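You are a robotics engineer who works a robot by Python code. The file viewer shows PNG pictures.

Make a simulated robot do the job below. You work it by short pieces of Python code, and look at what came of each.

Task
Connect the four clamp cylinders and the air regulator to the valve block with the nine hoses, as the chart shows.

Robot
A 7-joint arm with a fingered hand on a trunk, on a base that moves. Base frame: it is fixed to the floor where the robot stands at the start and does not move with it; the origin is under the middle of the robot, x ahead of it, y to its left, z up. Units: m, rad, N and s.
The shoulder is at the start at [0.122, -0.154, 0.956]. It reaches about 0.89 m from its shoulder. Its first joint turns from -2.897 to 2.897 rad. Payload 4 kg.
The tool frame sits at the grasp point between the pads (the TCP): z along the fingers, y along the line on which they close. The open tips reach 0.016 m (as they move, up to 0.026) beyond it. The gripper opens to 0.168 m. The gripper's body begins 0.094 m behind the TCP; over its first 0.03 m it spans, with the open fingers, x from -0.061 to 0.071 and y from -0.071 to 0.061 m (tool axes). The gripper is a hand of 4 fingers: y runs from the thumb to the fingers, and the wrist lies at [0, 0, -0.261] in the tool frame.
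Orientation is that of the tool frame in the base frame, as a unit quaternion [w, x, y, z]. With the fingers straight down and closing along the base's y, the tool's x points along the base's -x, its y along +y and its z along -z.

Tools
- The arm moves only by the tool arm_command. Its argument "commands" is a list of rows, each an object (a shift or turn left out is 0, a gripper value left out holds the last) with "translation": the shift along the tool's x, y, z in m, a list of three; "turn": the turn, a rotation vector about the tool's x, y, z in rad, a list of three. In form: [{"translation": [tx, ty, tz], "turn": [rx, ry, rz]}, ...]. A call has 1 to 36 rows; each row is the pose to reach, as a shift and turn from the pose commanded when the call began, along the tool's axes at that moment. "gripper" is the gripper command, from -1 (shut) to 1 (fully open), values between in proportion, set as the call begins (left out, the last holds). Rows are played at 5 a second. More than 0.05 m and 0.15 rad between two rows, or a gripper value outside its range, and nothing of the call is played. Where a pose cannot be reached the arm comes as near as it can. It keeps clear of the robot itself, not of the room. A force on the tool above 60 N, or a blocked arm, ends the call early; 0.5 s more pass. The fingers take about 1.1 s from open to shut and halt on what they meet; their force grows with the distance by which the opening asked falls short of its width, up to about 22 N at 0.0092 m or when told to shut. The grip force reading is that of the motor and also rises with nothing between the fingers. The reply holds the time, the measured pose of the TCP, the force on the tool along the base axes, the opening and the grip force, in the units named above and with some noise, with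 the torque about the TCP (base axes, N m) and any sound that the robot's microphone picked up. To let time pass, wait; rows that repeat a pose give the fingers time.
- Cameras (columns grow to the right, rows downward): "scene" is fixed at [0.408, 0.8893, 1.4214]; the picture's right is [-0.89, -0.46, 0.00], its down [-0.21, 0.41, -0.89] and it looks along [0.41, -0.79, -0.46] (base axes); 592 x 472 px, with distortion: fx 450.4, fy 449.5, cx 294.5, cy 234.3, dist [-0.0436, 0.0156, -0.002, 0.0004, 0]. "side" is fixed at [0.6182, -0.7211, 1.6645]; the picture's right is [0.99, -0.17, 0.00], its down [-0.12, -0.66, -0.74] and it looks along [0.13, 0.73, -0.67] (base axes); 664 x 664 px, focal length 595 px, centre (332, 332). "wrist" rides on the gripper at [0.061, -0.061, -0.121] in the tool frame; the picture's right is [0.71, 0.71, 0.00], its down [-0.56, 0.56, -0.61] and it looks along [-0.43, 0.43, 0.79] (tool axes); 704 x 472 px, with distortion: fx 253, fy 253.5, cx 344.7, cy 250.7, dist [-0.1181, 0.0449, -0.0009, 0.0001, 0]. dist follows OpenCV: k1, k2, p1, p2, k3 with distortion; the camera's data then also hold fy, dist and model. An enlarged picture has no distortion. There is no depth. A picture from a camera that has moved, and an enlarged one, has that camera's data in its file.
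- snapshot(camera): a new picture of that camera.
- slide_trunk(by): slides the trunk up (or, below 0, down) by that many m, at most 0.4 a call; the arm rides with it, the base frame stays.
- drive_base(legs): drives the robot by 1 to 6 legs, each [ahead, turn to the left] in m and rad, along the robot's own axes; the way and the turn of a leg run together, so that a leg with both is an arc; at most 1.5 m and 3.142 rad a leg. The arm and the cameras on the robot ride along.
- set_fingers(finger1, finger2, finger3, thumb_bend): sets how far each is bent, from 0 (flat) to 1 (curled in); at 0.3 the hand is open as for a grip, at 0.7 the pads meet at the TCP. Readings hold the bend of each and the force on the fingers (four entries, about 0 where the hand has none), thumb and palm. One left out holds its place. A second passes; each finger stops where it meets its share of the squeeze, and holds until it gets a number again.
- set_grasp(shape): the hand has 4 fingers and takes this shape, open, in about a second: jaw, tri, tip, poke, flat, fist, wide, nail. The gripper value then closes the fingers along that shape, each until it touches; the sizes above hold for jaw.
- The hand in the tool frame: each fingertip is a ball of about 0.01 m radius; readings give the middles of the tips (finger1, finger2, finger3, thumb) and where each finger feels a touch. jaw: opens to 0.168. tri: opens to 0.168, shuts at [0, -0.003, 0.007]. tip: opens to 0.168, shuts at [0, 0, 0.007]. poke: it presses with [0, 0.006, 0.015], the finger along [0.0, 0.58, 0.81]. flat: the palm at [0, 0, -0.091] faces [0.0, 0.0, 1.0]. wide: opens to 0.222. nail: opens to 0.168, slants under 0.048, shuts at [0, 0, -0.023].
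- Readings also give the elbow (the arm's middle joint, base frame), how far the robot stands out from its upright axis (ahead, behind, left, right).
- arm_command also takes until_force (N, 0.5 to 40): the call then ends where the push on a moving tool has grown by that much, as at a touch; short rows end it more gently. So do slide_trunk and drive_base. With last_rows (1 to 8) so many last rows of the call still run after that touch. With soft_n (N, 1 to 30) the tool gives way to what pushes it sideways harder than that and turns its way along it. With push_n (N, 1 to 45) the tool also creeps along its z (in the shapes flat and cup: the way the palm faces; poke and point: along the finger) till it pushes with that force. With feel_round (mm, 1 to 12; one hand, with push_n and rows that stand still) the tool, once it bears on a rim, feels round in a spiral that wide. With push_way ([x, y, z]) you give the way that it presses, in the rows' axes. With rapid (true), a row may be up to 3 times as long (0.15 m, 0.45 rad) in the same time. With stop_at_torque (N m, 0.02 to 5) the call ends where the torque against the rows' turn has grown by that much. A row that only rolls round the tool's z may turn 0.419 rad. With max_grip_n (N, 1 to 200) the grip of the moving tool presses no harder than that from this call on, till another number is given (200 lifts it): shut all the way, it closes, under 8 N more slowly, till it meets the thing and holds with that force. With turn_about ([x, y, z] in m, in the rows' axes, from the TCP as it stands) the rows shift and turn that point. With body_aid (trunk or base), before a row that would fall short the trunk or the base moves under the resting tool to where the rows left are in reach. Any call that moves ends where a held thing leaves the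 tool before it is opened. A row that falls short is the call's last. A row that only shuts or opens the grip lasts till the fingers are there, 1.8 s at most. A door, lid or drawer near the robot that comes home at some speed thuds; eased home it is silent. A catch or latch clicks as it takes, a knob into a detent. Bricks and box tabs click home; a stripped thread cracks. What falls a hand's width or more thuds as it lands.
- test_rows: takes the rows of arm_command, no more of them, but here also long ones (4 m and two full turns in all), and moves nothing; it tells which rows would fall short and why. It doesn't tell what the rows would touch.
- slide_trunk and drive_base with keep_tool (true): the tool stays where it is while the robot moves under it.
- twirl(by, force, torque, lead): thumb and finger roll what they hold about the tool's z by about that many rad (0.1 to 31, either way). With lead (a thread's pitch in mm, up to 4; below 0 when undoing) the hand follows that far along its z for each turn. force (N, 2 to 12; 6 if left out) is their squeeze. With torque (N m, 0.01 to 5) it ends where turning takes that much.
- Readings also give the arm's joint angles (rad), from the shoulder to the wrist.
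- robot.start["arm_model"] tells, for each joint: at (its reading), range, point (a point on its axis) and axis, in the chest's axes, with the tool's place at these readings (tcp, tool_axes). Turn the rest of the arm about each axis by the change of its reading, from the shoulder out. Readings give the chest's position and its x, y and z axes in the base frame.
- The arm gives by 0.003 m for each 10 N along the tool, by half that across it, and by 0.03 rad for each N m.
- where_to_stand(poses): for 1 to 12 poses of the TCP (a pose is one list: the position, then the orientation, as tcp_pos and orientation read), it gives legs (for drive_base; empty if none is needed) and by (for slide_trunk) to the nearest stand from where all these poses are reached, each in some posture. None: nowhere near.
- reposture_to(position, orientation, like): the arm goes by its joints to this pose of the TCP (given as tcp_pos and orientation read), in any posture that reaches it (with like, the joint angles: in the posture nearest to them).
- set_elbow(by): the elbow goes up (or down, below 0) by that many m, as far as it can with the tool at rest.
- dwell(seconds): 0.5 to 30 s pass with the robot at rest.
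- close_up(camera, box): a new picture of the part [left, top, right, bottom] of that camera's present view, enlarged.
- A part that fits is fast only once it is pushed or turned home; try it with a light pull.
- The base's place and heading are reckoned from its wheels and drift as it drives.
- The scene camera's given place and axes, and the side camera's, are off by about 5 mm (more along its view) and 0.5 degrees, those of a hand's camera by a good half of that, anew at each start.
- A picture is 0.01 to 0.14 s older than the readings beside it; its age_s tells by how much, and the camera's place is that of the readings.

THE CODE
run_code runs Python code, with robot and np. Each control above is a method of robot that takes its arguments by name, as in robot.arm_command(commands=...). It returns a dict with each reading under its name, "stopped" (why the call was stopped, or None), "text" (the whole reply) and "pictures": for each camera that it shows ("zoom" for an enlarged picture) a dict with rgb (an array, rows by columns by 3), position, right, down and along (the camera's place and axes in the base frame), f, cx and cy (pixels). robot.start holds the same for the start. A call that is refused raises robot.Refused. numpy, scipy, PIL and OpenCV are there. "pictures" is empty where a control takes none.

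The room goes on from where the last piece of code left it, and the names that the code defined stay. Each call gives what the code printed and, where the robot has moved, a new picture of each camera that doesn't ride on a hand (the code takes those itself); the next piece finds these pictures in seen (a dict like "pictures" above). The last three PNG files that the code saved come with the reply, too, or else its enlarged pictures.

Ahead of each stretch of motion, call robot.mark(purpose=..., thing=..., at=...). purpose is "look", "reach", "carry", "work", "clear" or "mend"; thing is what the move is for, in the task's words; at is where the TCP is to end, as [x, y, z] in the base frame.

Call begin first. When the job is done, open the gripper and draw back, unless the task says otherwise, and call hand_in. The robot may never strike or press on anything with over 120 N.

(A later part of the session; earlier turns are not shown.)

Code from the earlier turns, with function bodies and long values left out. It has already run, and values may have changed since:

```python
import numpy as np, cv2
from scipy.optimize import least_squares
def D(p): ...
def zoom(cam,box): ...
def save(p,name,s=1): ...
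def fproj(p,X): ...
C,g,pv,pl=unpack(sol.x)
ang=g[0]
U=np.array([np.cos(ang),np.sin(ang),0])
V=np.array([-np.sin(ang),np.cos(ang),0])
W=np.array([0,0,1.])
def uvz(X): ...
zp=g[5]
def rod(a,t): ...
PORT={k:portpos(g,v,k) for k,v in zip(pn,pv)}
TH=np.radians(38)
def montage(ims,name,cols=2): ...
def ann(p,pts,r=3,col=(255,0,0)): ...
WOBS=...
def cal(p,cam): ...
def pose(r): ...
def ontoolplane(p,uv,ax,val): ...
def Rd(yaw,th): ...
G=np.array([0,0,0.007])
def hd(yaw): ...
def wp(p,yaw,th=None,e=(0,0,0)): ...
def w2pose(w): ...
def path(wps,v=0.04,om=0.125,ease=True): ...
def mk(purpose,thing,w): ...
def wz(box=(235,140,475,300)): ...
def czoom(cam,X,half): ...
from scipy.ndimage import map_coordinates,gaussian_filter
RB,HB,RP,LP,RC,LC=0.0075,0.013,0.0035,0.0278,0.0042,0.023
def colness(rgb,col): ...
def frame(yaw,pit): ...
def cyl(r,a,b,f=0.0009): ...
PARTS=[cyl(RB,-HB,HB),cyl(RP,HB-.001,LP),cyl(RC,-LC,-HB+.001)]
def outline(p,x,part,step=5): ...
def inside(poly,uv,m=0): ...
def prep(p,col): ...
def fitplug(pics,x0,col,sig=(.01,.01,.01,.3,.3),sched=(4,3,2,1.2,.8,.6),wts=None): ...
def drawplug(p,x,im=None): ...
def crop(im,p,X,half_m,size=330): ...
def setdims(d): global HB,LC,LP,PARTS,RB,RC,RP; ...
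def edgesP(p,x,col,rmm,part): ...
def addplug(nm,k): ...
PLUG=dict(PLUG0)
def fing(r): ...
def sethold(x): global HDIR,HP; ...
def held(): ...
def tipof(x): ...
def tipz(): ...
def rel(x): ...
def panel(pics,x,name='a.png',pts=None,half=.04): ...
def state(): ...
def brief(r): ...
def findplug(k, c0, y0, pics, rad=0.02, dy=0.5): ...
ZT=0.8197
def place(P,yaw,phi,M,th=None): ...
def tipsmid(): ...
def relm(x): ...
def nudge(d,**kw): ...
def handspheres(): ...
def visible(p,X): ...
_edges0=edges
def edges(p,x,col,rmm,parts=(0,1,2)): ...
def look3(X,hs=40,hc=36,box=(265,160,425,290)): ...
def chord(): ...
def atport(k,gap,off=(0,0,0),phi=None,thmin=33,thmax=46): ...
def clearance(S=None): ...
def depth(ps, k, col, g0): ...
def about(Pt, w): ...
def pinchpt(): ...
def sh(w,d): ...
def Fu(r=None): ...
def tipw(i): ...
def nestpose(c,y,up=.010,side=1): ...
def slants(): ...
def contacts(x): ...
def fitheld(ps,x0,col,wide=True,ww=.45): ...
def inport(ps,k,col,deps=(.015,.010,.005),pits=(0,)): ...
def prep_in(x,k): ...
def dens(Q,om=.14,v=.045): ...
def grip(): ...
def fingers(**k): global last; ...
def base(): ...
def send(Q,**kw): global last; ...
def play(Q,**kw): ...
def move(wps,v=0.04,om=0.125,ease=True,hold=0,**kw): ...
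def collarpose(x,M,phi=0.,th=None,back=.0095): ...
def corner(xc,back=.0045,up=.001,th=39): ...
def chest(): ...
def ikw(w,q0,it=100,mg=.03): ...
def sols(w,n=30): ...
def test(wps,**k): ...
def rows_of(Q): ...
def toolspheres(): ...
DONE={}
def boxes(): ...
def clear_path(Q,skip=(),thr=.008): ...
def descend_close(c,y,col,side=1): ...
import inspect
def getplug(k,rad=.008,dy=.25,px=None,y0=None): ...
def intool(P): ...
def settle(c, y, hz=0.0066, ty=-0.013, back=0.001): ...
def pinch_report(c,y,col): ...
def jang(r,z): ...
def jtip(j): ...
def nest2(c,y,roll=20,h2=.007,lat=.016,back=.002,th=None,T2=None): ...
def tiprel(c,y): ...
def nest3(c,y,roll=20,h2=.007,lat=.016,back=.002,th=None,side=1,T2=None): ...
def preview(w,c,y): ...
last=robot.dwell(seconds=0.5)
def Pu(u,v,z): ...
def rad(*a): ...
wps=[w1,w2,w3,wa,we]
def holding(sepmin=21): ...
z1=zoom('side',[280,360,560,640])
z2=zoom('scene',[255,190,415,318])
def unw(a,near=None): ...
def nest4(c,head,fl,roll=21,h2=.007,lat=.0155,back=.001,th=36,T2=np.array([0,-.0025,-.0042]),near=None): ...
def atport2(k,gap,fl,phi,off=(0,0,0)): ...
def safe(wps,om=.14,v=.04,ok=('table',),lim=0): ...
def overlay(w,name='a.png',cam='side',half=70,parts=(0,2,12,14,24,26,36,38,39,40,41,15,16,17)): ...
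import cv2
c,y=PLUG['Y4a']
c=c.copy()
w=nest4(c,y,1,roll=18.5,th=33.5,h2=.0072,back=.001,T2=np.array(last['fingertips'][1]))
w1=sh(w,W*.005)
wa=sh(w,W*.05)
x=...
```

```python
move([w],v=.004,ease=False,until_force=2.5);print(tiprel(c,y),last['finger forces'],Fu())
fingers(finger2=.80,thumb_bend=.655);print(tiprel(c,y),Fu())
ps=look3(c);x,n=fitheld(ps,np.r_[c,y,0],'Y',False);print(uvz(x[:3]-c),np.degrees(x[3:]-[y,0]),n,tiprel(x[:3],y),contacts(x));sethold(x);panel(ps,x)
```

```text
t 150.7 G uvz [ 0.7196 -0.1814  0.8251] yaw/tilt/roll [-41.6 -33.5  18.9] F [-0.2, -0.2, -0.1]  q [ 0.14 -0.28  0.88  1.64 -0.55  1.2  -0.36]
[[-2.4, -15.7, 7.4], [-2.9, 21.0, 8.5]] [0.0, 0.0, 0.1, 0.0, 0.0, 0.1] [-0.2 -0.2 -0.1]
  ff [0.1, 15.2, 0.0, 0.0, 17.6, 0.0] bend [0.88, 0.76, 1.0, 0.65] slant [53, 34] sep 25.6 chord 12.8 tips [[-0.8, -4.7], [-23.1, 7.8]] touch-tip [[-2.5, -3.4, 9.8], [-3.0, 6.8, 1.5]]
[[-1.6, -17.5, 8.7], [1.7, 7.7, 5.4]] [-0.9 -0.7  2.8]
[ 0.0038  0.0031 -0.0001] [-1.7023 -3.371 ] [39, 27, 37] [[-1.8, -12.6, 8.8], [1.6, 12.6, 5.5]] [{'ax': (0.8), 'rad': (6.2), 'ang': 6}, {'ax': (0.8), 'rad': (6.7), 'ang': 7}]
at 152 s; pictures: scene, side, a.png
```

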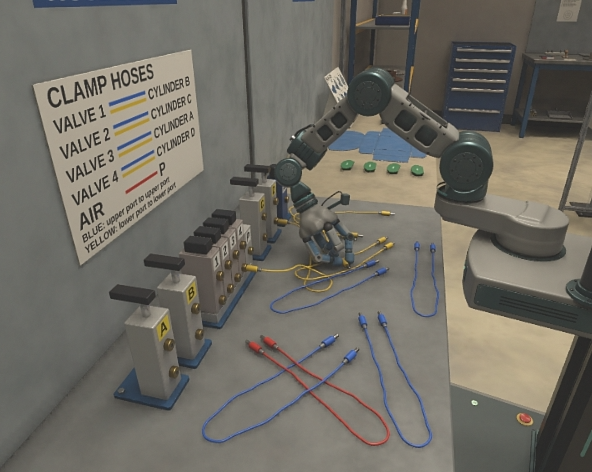

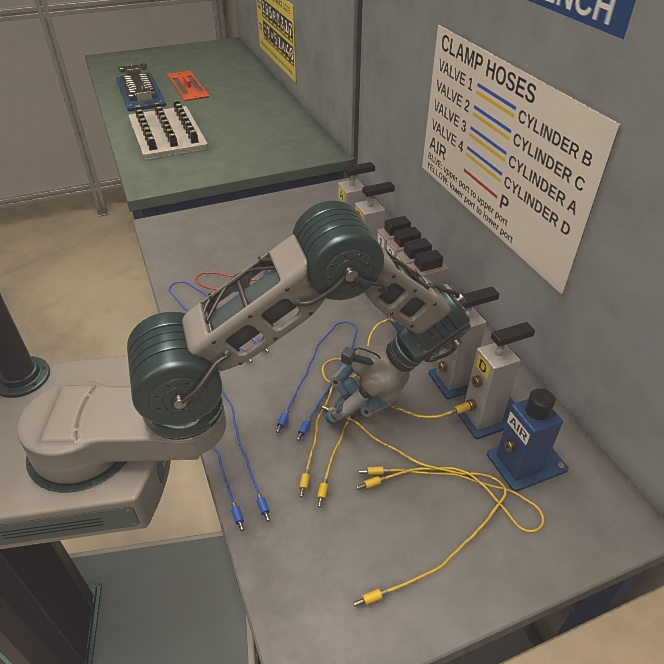

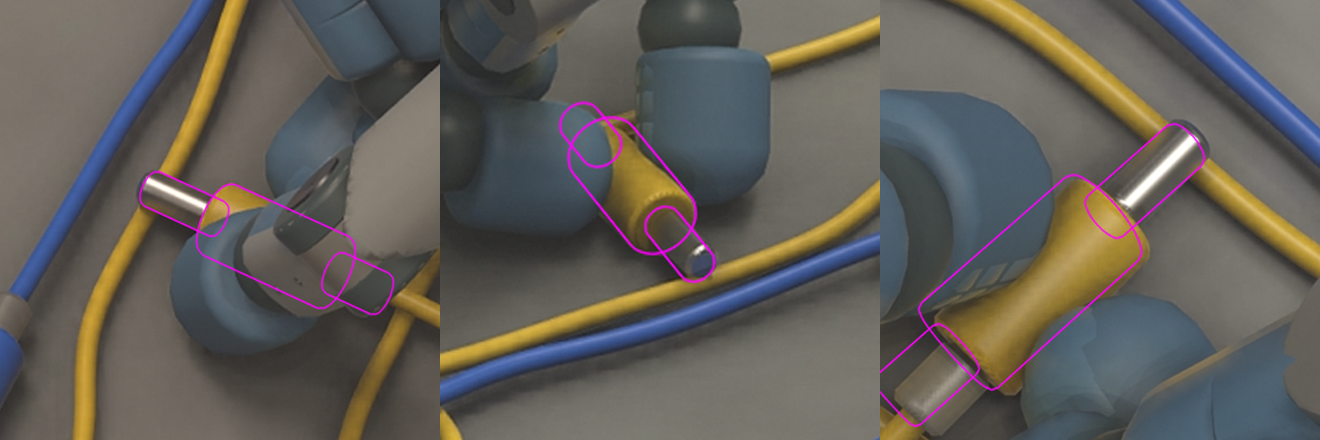

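```python
def seat(col,name='a.png'):
    x0=held();ps=look3(x0[:3]);x,n=fitheld(ps,x0,col,ww=.8);tp,tR=pose(last)
    print(n,'shift in grip (tool mm)',((tR.T@(x[:3]-tp)-HP)*1e3).round(1),'turn',np.degrees(x[3:]-x0[3:]).round(1),contacts(x));panel(ps,x,name);return ps,x
st=state();mk('carry','yellow hose plug to valve 3 lower port',atport2('3l',.01,1,10))
w1=sh(st,W*.035+hd(y)*.008);w2=wp(Pu(.69,-.07,.885),*rad(-65,-32),(np.radians(15),0,0))
if safe([w1,w2]):
    move([w1,w2],v=.03,hold=3);grip();print(last.get('mean force'),last['moment'],Fu())
    ps,x=seat('Y')
```

```text
(5, 'every row is in reach') {}
t 154.0 G uvz [ 0.6902 -0.0708  0.8846] yaw/tilt/roll [-65.1 -32.2  15. ] F [1.1, 0.0, -0.6] [0.03, 0.36, -0.09] q [-0.   -0.19  0.5   2.1  -0.71  0.85  0.14]
  ff [0.0, 14.5, 0.1, 0.0, 13.0, 0.0] bend [0.88, 0.75, 1.0, 0.65] slant [51, 37] sep 25.5 chord 11.5 tips [[3.6, -3.1], [-20.1, 6.4]] touch-tip [[-2.7, -4.8, 8.4], [-2.4, 7.7, 1.2]]
[0.03, 0.36, -0.09] [-0.01, 0.0, 0.02] [ 0.1  0.3 -0.1]
[8, 27, 59] shift in grip (tool mm) [0.4 4.3 2.3] turn [ 4.2 12.1] [{'ax': (-0.7), 'rad': (6.1), 'ang': 28}, {'ax': (-0.0), 'rad': (7.2), 'ang': 33}]
at 154 s; pictures: scene, side, a.png
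```

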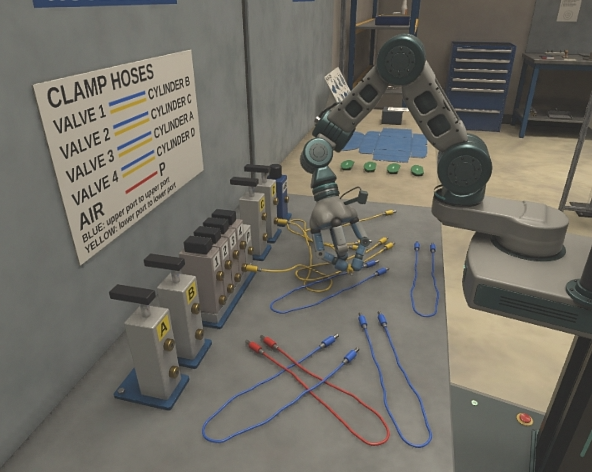

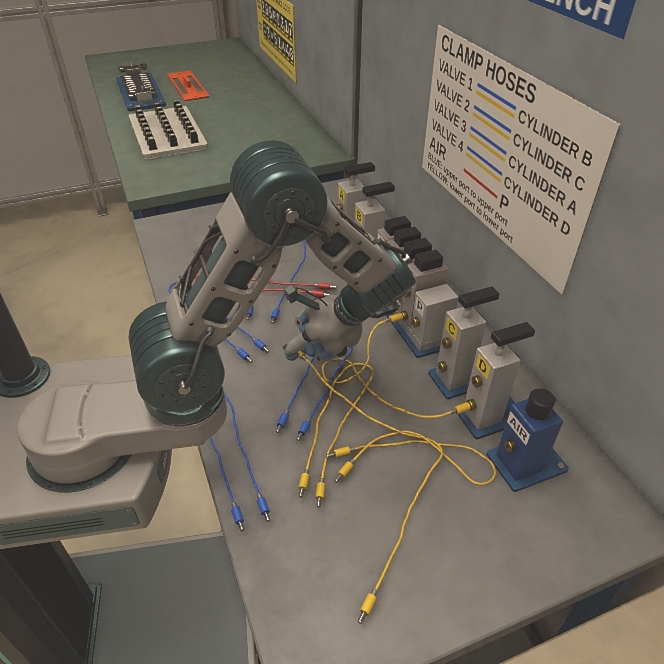

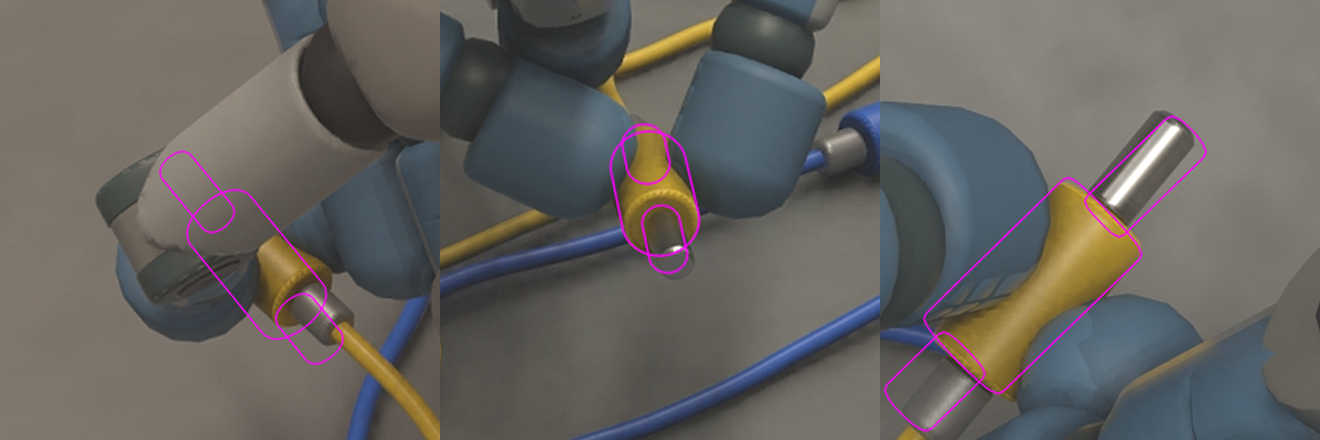

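```python
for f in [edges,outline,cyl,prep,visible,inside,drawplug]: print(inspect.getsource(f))
print(PARTS)
save(ps[2],'a.png')
```

```text
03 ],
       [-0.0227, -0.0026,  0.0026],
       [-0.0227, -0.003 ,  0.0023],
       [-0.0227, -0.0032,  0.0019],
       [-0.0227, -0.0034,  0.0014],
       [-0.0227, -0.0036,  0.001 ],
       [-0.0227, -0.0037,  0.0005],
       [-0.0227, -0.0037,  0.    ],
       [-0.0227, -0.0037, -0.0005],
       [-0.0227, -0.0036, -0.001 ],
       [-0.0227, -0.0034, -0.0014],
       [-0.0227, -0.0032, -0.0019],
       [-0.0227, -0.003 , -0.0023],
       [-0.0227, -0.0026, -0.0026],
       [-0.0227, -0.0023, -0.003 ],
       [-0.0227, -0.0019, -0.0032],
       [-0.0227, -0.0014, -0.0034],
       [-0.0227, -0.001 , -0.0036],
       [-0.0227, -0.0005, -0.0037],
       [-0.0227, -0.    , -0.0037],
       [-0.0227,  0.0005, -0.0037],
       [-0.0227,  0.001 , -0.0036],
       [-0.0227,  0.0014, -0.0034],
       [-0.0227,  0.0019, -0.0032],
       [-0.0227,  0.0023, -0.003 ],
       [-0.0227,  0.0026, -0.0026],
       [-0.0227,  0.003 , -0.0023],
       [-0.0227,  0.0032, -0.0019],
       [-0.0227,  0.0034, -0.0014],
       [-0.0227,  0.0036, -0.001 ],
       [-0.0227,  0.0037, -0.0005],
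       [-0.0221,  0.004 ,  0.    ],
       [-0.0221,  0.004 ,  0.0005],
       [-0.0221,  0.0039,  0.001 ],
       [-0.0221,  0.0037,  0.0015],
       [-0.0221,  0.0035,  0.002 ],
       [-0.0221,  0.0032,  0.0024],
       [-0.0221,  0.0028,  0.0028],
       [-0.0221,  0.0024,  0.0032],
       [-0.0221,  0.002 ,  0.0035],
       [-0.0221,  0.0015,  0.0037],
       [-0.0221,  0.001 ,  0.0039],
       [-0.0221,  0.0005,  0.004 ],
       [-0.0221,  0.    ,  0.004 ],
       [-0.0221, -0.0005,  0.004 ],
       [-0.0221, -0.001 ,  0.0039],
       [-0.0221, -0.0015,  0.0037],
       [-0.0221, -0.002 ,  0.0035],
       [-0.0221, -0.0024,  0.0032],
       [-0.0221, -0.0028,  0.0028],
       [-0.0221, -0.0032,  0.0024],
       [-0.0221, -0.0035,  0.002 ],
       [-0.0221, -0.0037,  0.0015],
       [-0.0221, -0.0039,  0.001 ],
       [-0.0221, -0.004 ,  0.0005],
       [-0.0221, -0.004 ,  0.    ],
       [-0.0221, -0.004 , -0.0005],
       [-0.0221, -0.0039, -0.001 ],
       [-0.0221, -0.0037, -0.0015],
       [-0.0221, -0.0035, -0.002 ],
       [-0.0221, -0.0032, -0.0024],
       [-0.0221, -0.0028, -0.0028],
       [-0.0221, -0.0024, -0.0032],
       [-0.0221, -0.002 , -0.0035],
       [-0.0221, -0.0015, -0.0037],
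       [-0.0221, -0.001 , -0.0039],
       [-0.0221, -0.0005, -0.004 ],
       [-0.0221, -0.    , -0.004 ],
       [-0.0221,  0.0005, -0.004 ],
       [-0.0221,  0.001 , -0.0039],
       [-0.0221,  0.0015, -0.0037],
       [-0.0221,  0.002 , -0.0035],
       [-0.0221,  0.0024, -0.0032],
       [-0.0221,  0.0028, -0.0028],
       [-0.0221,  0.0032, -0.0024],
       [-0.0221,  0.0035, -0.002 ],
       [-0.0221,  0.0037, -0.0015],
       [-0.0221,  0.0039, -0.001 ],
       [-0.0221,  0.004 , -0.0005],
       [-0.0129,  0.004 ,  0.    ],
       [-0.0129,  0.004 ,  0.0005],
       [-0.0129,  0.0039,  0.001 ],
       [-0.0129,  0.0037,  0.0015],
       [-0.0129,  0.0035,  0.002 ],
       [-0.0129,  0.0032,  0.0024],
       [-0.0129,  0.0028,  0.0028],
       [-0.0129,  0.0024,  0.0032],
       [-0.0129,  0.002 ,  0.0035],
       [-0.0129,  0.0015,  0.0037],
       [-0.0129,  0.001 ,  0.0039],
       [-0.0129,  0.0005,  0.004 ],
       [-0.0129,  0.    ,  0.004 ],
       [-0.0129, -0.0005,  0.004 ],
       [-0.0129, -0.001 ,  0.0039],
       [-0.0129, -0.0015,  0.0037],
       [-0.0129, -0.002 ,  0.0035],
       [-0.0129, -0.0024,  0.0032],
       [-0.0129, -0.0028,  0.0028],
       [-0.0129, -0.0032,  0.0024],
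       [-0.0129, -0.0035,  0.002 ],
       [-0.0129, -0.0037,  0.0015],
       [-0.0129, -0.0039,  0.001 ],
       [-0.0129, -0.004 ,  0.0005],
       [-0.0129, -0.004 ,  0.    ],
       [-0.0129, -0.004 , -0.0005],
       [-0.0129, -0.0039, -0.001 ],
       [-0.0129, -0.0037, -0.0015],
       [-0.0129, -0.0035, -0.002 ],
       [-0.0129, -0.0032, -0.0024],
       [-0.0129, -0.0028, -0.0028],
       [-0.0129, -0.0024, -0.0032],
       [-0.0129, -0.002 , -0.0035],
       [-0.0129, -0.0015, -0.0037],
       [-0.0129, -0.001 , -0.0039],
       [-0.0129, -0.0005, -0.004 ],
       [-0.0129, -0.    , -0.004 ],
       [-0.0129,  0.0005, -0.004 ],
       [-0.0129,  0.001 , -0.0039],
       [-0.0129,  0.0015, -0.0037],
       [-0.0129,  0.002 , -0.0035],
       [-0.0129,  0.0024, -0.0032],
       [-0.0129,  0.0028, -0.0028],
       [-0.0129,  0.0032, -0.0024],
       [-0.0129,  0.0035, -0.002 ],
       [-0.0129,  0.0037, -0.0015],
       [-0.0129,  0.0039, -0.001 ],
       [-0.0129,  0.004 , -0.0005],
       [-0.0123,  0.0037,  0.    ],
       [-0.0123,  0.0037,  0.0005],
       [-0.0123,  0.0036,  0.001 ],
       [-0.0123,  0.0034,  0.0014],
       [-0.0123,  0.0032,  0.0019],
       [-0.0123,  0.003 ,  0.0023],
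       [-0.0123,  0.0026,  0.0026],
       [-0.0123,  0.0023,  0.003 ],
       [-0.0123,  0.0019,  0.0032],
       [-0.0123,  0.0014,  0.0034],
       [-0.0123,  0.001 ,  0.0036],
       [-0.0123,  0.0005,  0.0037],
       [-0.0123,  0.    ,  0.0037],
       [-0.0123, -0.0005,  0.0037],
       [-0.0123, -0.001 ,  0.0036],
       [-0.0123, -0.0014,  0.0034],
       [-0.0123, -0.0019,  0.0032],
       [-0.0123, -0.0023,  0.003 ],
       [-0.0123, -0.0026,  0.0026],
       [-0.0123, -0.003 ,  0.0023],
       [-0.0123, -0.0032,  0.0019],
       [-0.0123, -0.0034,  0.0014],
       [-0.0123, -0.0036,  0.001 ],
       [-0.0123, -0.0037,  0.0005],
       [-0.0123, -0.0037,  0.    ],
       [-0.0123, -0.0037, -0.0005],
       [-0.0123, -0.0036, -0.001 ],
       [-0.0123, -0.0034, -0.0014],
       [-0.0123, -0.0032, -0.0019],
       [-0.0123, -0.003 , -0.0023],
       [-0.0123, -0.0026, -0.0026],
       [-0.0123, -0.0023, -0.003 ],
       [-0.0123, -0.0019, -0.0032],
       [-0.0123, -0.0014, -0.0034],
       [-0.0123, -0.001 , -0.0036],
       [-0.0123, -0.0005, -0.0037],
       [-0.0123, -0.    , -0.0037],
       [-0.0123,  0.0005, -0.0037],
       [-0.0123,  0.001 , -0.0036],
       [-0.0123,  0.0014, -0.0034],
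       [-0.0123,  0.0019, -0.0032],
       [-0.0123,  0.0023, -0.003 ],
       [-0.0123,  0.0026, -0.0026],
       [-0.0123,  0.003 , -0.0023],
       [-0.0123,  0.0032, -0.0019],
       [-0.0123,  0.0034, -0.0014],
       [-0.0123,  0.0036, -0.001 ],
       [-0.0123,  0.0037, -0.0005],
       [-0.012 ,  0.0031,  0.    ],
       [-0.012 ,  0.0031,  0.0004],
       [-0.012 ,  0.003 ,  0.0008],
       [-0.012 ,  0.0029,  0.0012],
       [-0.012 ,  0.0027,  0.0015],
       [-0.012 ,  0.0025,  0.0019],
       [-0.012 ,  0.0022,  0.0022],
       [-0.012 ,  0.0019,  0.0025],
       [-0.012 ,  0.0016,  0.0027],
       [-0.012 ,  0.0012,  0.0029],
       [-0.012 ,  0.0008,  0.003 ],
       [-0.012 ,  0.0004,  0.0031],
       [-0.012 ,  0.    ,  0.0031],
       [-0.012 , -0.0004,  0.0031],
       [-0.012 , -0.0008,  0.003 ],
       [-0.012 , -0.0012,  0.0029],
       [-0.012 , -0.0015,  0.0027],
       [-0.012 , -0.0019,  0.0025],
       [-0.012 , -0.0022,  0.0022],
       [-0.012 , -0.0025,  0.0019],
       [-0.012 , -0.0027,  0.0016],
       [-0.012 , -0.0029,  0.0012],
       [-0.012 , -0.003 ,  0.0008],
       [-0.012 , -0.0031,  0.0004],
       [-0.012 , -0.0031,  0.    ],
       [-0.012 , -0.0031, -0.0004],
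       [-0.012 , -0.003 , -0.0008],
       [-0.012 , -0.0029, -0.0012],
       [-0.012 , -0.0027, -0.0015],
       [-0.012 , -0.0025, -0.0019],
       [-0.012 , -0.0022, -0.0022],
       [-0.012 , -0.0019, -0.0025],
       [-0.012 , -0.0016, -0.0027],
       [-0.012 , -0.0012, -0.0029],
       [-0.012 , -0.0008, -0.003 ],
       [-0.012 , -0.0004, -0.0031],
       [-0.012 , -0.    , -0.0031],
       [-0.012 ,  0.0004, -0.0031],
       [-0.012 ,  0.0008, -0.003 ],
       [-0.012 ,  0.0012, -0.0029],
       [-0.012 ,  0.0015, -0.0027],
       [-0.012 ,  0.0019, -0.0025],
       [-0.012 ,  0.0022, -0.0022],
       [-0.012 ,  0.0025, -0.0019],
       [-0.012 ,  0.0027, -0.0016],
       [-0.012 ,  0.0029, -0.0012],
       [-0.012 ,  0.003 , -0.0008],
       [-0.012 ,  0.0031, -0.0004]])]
at 154 s; pictures: a.png
```

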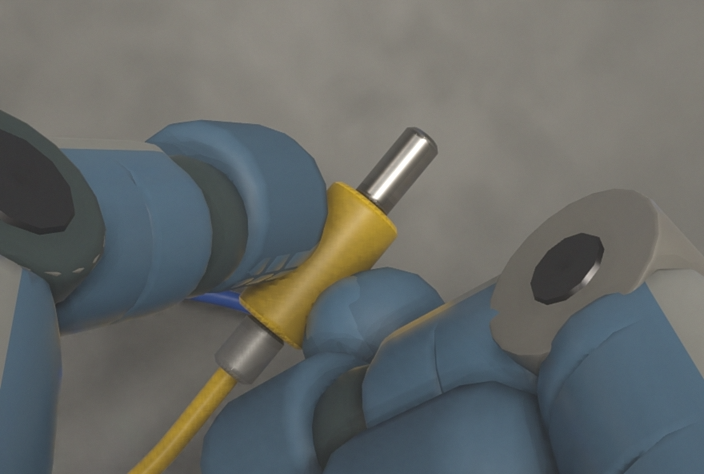

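```python
print([(p_[:,0].min().round(4),p_[:,0].max().round(4),p_[:,1].max().round(4)) for p_ in PARTS]);print(len(WOBS),type(WOBS[0]),np.round(C[2],4))
```

```text
[(np.float64(-0.013), np.float64(0.013), np.float64(0.007)), (np.float64(0.012), np.float64(0.0278), np.float64(0.0034)), (np.float64(-0.023), np.float64(-0.012), np.float64(0.004))]
14 <class 'tuple'> [ 0.004   0.0036  0.0019 -0.     -0.0027  0.0026]
at 154 s; pictures: none, as the robot has not moved
```

```python
DENT=[False]
def edges(p,x,col,rmm,parts=(0,1,2)):
    e=_edges0(p,x,col,rmm,(0,1,2) if DENT[0] and rmm<2.5 else parts)
    if e is None or not len(e[0]): return e
    ok=visible(p,e[0]@frame(x[3],x[4]).T+x[:3])
    if DENT[0]: ok&=(np.hypot(e[0][:,1],e[0][:,2])<.0045)|(np.abs(e[0][:,0])>.0105)
    return [a[ok] for a in e[:4]]+[e[4]]
def look4(X,hs=40,hc=36):
    pw=cal(robot.snapshot(camera='wrist')['pictures']['wrist'],'wrist');u,v=fproj(pw,X)
    ps=[czoom('side',X,hs),czoom('scene',X,hc),wz((u-95,v-64,u+95,v+64))];Cc,rr=handspheres()
    for p in ps:p['_sph']=(Cc,rr*(.8 if p is ps[2] else 1))
    return ps
def follow():
    # the plug rides with the tips
    global HP,TM
    M=tipsmid()[0];HP=HP+(M-TM);TM=M
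def sethold2(x):
    global TM
    sethold(x);TM=tipsmid()[0]
def seat(col,name='a.png',ww=.8):
    follow();x0=held();ps=look4(x0[:3]+frame(x0[3],x0[4])[:,0]*.008);DENT[0]=True
    x,n=fitheld(ps,x0,col,ww=ww);DENT[0]=False;tp,tR=pose(last)
    print(n,'shift in grip (tool mm)',((tR.T@(x[:3]-tp)-HP)*1e3).round(1),'turn',np.degrees([unw(x[3]-x0[3],0),x[4]-x0[4]]).round(1),contacts(x));panel(ps,x,name);return ps,x
TM=np.array([0,(-.8-23.1)/2e3,(-4.7+7.8)/2e3])
ps,x=seat('Y');sethold2(x);print(HP,HDIR)
for ph in (19,12,6,0):
    w=atport2('3l',-.008,1,ph);print(ph,np.degrees(w[3:6]).round(1),clear_path([w],thr=.004));preview(w,PORT['3l']-U*(LP-.008),ang)
```

```text
[14, 28, 104] shift in grip (tool mm) [0.6 1.5 1.3] turn [10.   7.4] [{'ax': (-1.2), 'rad': (4.8), 'ang': 28}, {'ax': (0.5), 'rad': (7.8), 'ang': 25}]
[-0.0028 -0.0048  0.0086] [0.8677 0.0222 0.4966]
19 [-176.1  -28.8   19. ] {'valves': (2.6, 'row', 0, 'part', 2), 'port 3u': (1.7, 'row', 0, 'part', 2), 'port 4u': (-0.3, 'row', 0, 'part', 2), 'plug 4l': (1.9, 'row', 0, 'part', 17)}
tips [[-3.0, -11.5, 8.8], [1.8, 13.6, 8.0]] knuckles [[14.0, -23.0, 61.0], [-21.0, -66.0, 27.0], [-53.0, -14.0, 24.0], [-24.0, 36.0, 58.0]] low 46.5 12
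12 [-172.7  -29.5   12. ] {'valves': (2.6, 'row', 0, 'part', 2), 'port 3u': (-4.2, 'row', 0, 'part', 2)}
tips [[-3.0, -10.5, 10.0], [1.8, 14.4, 6.5]] knuckles [[14.0, -16.0, 63.0], [-21.0, -63.0, 34.0], [-53.0, -11.0, 26.0], [-24.0, 42.0, 54.0]] low 46.2 36
6 [-169.7  -29.8    6. ] {'valves': (2.6, 'row', 0, 'part', 2), 'port 3u': (-7.6, 'row', 0, 'part', 2)}
tips [[-3.0, -9.5, 10.9], [1.8, 14.9, 5.2]] knuckles [[14.0, -10.0, 64.0], [-21.0, -60.0, 39.0], [-53.0, -8.0, 27.0], [-24.0, 47.0, 50.0]] low 44.6 36
0 [-166.8  -29.8    0. ] {'valves': (2.6, 'row', 0, 'part', 2), 'port 3u': (-7.9, 'row', 0, 'part', 2)}
tips [[-3.0, -8.5, 11.7], [1.8, 15.3, 3.8]] knuckles [[14.0, -5.0, 65.0], [-21.0, -56.0, 44.0], [-53.0, -6.0, 27.0], [-24.0, 51.0, 45.0]] low 42.9 36
at 154 s; pictures: a.png
```

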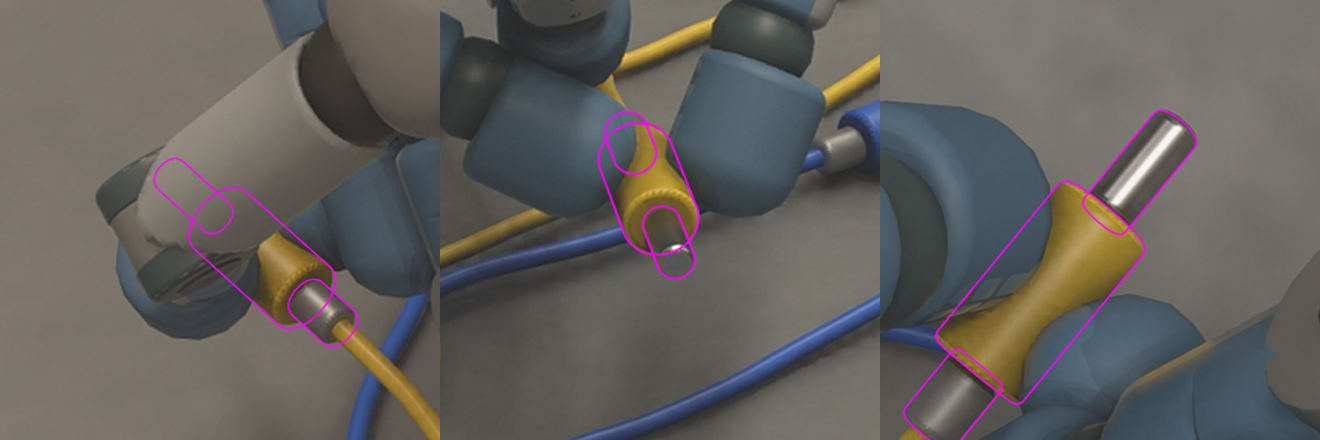

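```python
box=(290,150,440,250)
a=zoom('wrist',box);t0=last['time'];f0=np.array(last['fingertips'])
last=robot.dwell(seconds=0.5);grip();b=zoom('wrist',box);print('dt',last['time']-t0,(np.array(last['fingertips'])-f0)*1e3)
ga,gb=[cv2.cvtColor(q['rgb'],cv2.COLOR_RGB2GRAY) for q in(a,b)]
montage([a,b,np.clip(128+3*(b['rgb'].astype(int)-a['rgb']),0,255).astype(np.uint8)],'b.png')
ps,x=seat('Y')
```

```text
ff [0.0, 14.5, 0.0, 0.1, 13.0, 0.0] bend [0.88, 0.75, 1.0, 0.65] slant [51, 37] sep 25.5 chord 11.8 tips [[3.6, -3.1], [-20.1, 6.4]] touch-tip [[-2.0, -4.8, 8.4], [-2.0, 7.5, 1.9]]
dt 0.5 [[0. 0. 0.]
 [0. 0. 0.]
 [0. 0. 0.]
 [0. 0. 0.]]
[15, 28, 102] shift in grip (tool mm) [0.  0.1 0.1] turn [-0.1  0. ] [{'ax': (-0.7), 'rad': (5.0), 'ang': 32}, {'ax': (1.1), 'rad': (8.0), 'ang': 22}]
at 155 s; pictures: scene, side, b.png, a.png
```

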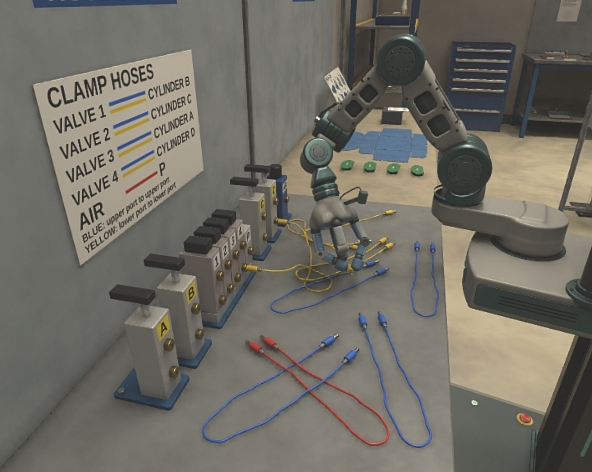

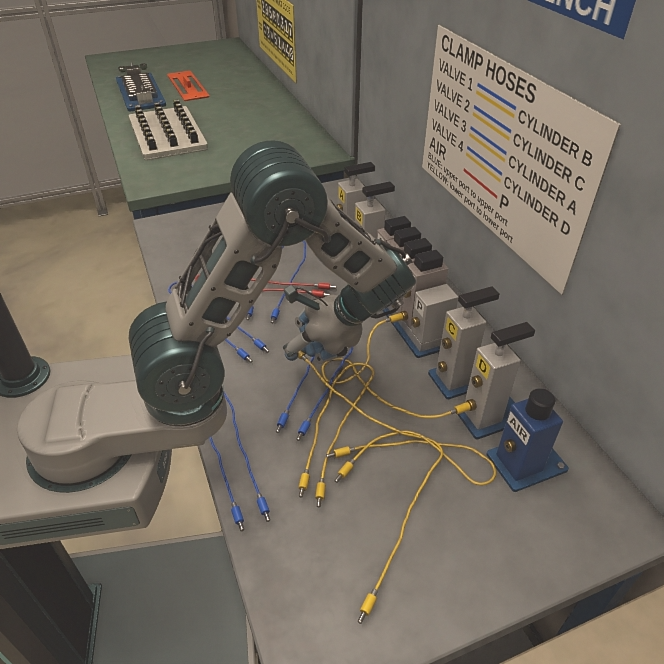

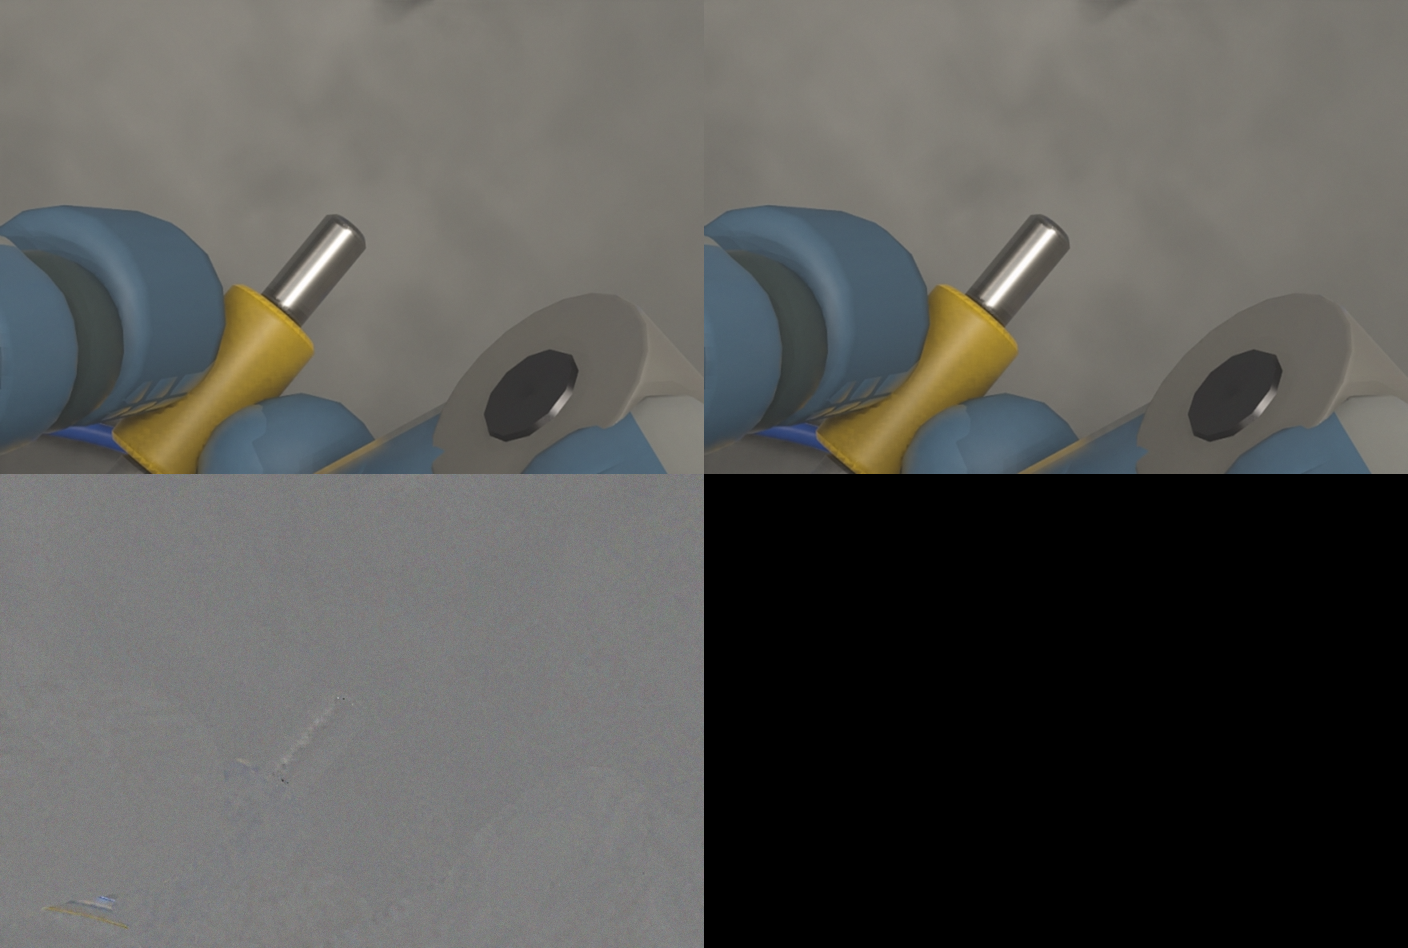

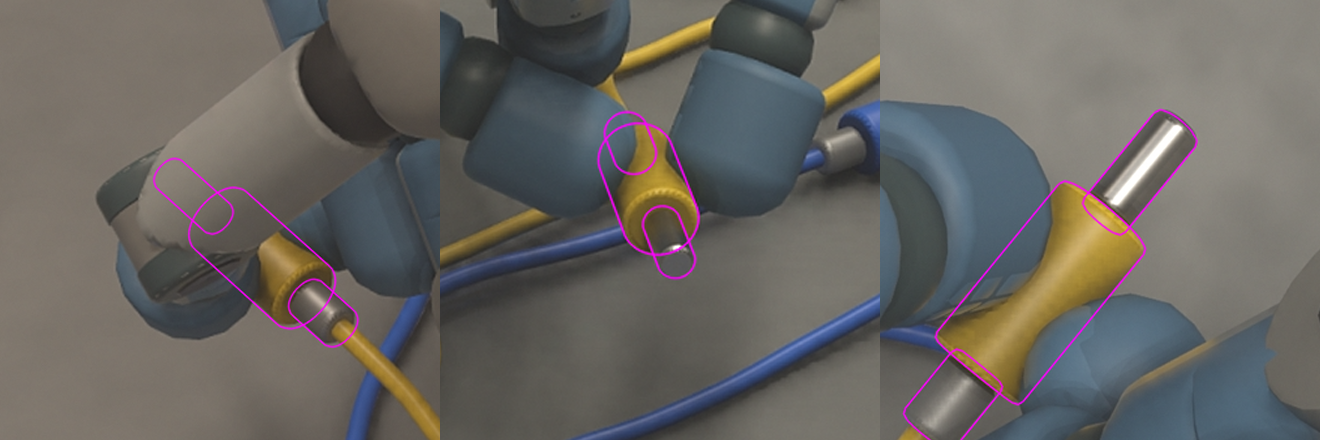

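```python
sethold2(x)
we=atport2('3l',.012,1,19);wa=sh(we,-U*.04+V*.008+W*.005)
wps=[wp(Pu(.695,.005,.89),*rad(-92,-30),(np.radians(16),0,0)),wp(Pu(.765,.04,.885),*rad(-145,-29),(np.radians(18),0,0)),wa,we]
if safe(wps,om=.13,v=.03):
    move(wps,om=.13,v=.03);grip()
    if holding(): ps,x=seat('Y');print(prep_in(x,'3l'))
```

```text
(17, 'every row is in reach') {}
t 158.4 G uvz [ 0.8824 -0.0004  0.872 ] yaw/tilt/roll [-176.   -28.7   18.6] F [0.3, 0.6, 0.1]  q [-0.6   0.21  0.4   2.25 -0.17 -0.08  1.83]
  ff [0.0, 14.0, 0.0, 0.0, 12.1, 0.0] bend [0.88, 0.74, 1.0, 0.65] slant [50, 39] sep 22.1 chord 12.4 tips [[3.0, -1.8], [-18.1, 4.8]] touch-tip [[-3.1, -3.4, 8.1], [0.3, 5.8, 3.0]]
[18, 11, 76] shift in grip (tool mm) [0.8 1.7 1.1] turn [0.5 5.5] [{'ax': (-2.3), 'rad': (3.3), 'ang': 38}, {'ax': (1.2), 'rad': (10.3), 'ang': 31}]
('depth/left/up', array([-10.4,  -0.3,   0.9]), 'yaw/pitch', array([0.3, 5.4]))
at 159 s; pictures: scene, side, a.png
```

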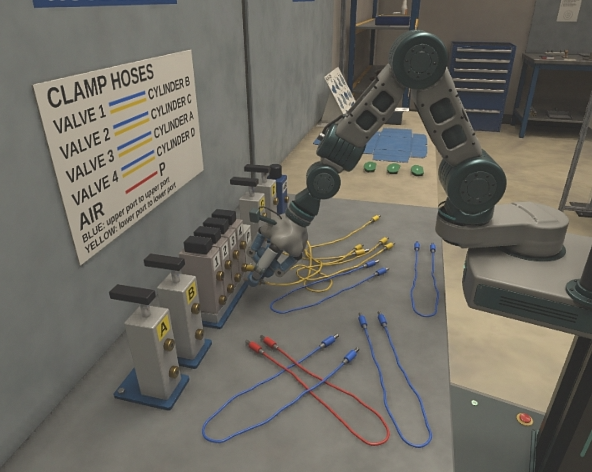

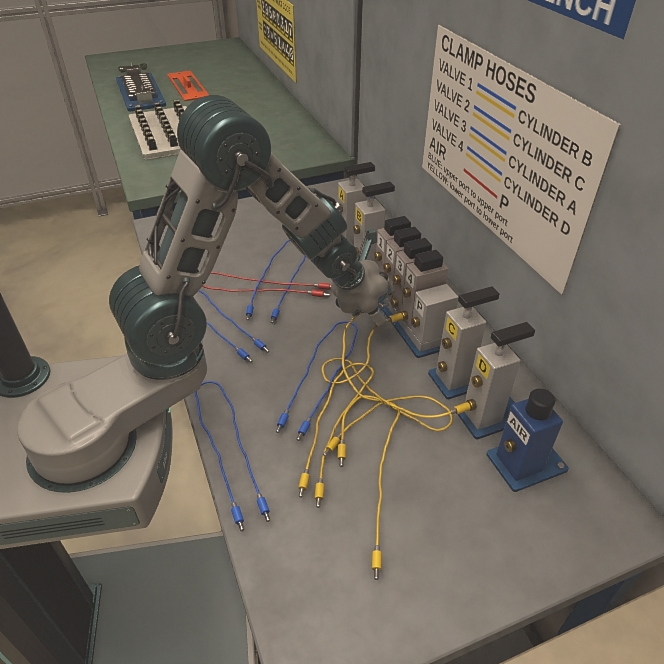

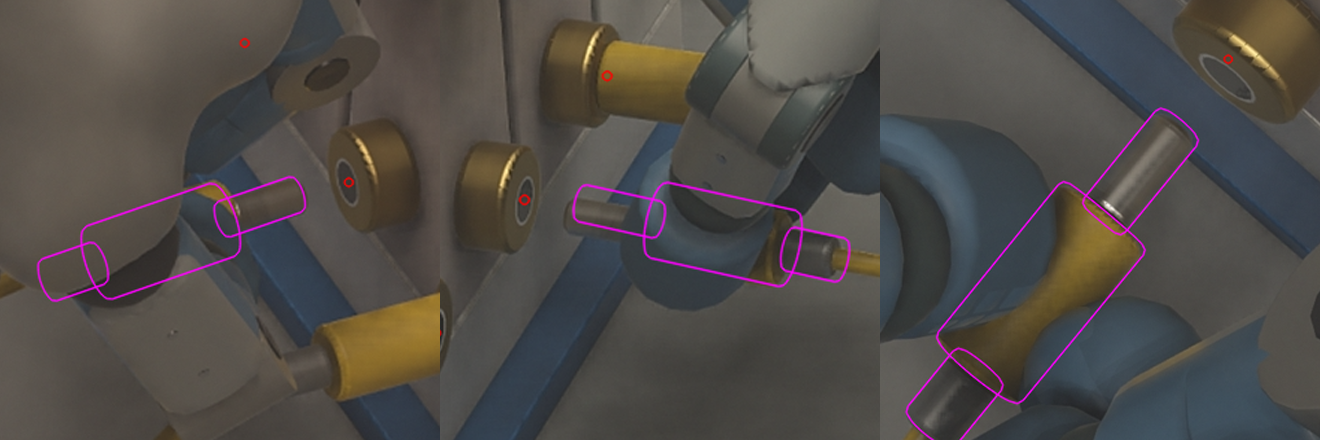

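```python
from scipy.signal import fftconvolve
def porthole(p,k,half=.016,st=.0002,rng=.006):
    gx=np.arange(-half,half+1e-9,st);A,B=np.meshgrid(gx,gx);X=PORT[k]+A[...,None]*V+B[...,None]*W;uv=fproj(p,X.reshape(-1,3))
    h,w_=p['rgb'].shape[:2]
    if uv[:,0].min()<-40 or uv[:,1].min()<-40 or uv[:,0].max()>w_+40 or uv[:,1].max()>h+40: return None
    im=np.stack([map_coordinates(p['rgb'][...,i].astype(float),[uv[:,1],uv[:,0]],order=1,mode='nearest') for i in range(3)],-1).reshape(len(gx),len(gx),3)
    br=np.clip(((im[...,0]-im[...,2])/(im[...,0]+im[...,2]+10)-.12)/.18,0,1);r=np.hypot(A,B)
    ring=((r>.0048)&(r<.0075))*1.;disc=(r<.0044)*1.;sc=fftconvolve(br,ring/ring.sum()-disc/disc.sum(),'same');sc[r>rng]=-9
    i,j=np.unravel_index(np.argmax(sc),sc.shape);m=sc>sc[i,j]-.03
    return np.array([A[m].mean(),B[m].mean()]),sc[i,j],im
def wristfix(ks,verbose=True):
    pw=cal(robot.snapshot(camera='wrist')['pictures']['wrist'],'wrist');A=[np.eye(3)/.0025];b=[np.zeros(3)];out=[]
    for k in ks:
        if k in DONE: continue
        if (PORT[k]-pw['position'])@pw['along']<.03: continue
        u,v=fproj(pw,PORT[k])
        if not(60<u<644 and 42<v<430): continue
        r=porthole(wz((u-60,v-40,u+60,v+40)),k)
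        if r is None or r[1]<.62: continue
        Xo=PORT[k]+r[0][0]*V+r[0][1]*W;d=Xo-pw['position'];d/=np.linalg.norm(d);Pm=np.eye(3)-np.outer(d,d)
        A.append(Pm/.0004);b.append(Pm@(PORT[k]-Xo)/.0004);out.append((k,(r[0]*1e3).round(1).tolist(),round(float(r[1]),2)))
    e=np.linalg.lstsq(np.vstack(A),np.concatenate(b),rcond=None)[0]
    if verbose: print('ports seen',out,'hand error uvz',(uvz(e*1e3)).round(1))
    return e
def near_ports(k,n=6): return sorted(PORT,key=lambda j:np.linalg.norm(PORT[j]-PORT[k]))[:n]
EW=[np.zeros(3)]
def seatp(col,k,name='a.png',ww=.8,x0=None):
    follow();e=wristfix(near_ports(k));EW[0]=e
    if x0 is None: x0=held();x0[:3]+=e
    ps=look4(x0[:3]+frame(x0[3],x0[4])[:,0]*.012);ps[2]['position']=ps[2]['position']+e
    for p in ps:p['_sph']=(p['_sph'][0]+e,p['_sph'][1])
    DENT[0]=True;x,n=fitheld(ps,x0,col,ww=ww);DENT[0]=False
    print(n,*prep_in(x,k));panel(ps,x,name);return ps,x
sethold2(x)
ps,x=seatp('Y','3l')
for p in ps[:2]: r=porthole(p,'3l');print((r[0]*1e3).round(1),r[1])
```

```text
ports seen [] hand error uvz [0. 0. 0.]
[18, 10, 79] depth/left/up [-10.4  -0.2   0.7] yaw/pitch [0.4 5.4]
[ 0.4 -0.3] 0.4753868864784143
[0.4 0.2] 0.24133890183378842
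at 159 s; pictures: a.png
```

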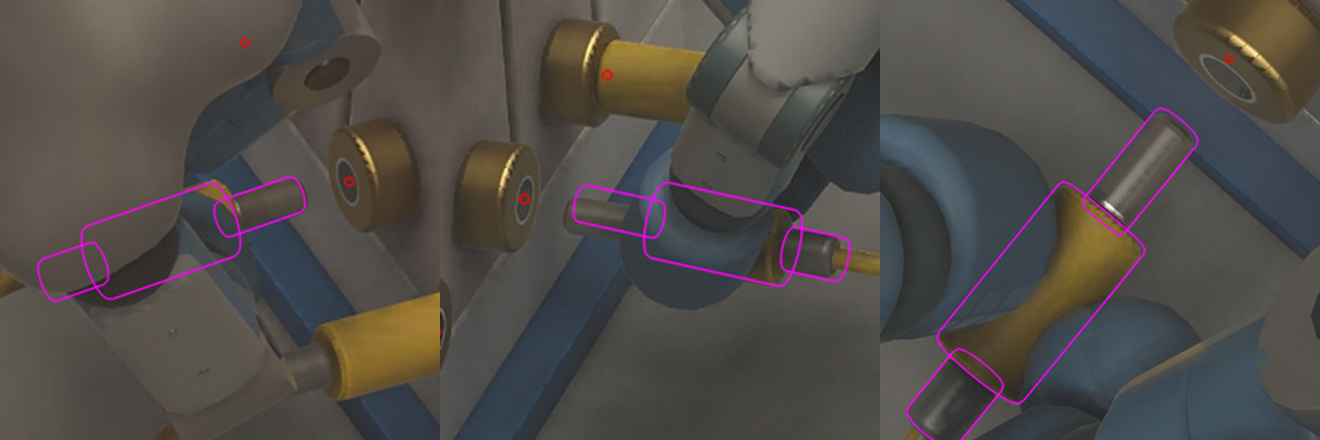

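```python
pw=cal(robot.snapshot(camera='wrist')['pictures']['wrist'],'wrist');save(ann(pw,np.array(list(PORT.values()))),'b.png',1.5)
ims=[]
for k in near_ports('3l',8):
    u,v=fproj(pw,PORT[k])
    if not(60<u<644 and 42<v<430): print(k,'out');continue
    r=porthole(wz((u-60,v-40,u+60,v+40)),k)
    if r is None: print(k,None);continue
    im=r[2];br=(im[...,0]-im[...,2])/(im[...,0]+im[...,2]+10)
    print(k,(r[0]*1e3).round(1),round(r[1],2));ims.append(cv2.resize(im.astype(np.uint8),(320,320)));ims.append(cv2.resize(np.repeat(np.clip(br*500,0,255).astype(np.uint8)[...,None],3,2),(320,320)))
montage(ims,'a.png',4)
```

```text
3l [-2.4  1.2] 0.2
2l [-1.6  0.5] 0.17
4l [0. 0.] 0.0
3u None
4u [-3.6 -4.1] 0.44
2u None
1l [-1.7 -0.4] 0.16
P [-0.8 -0. ] 0.18
at 159 s; pictures: b.png, a.png
```

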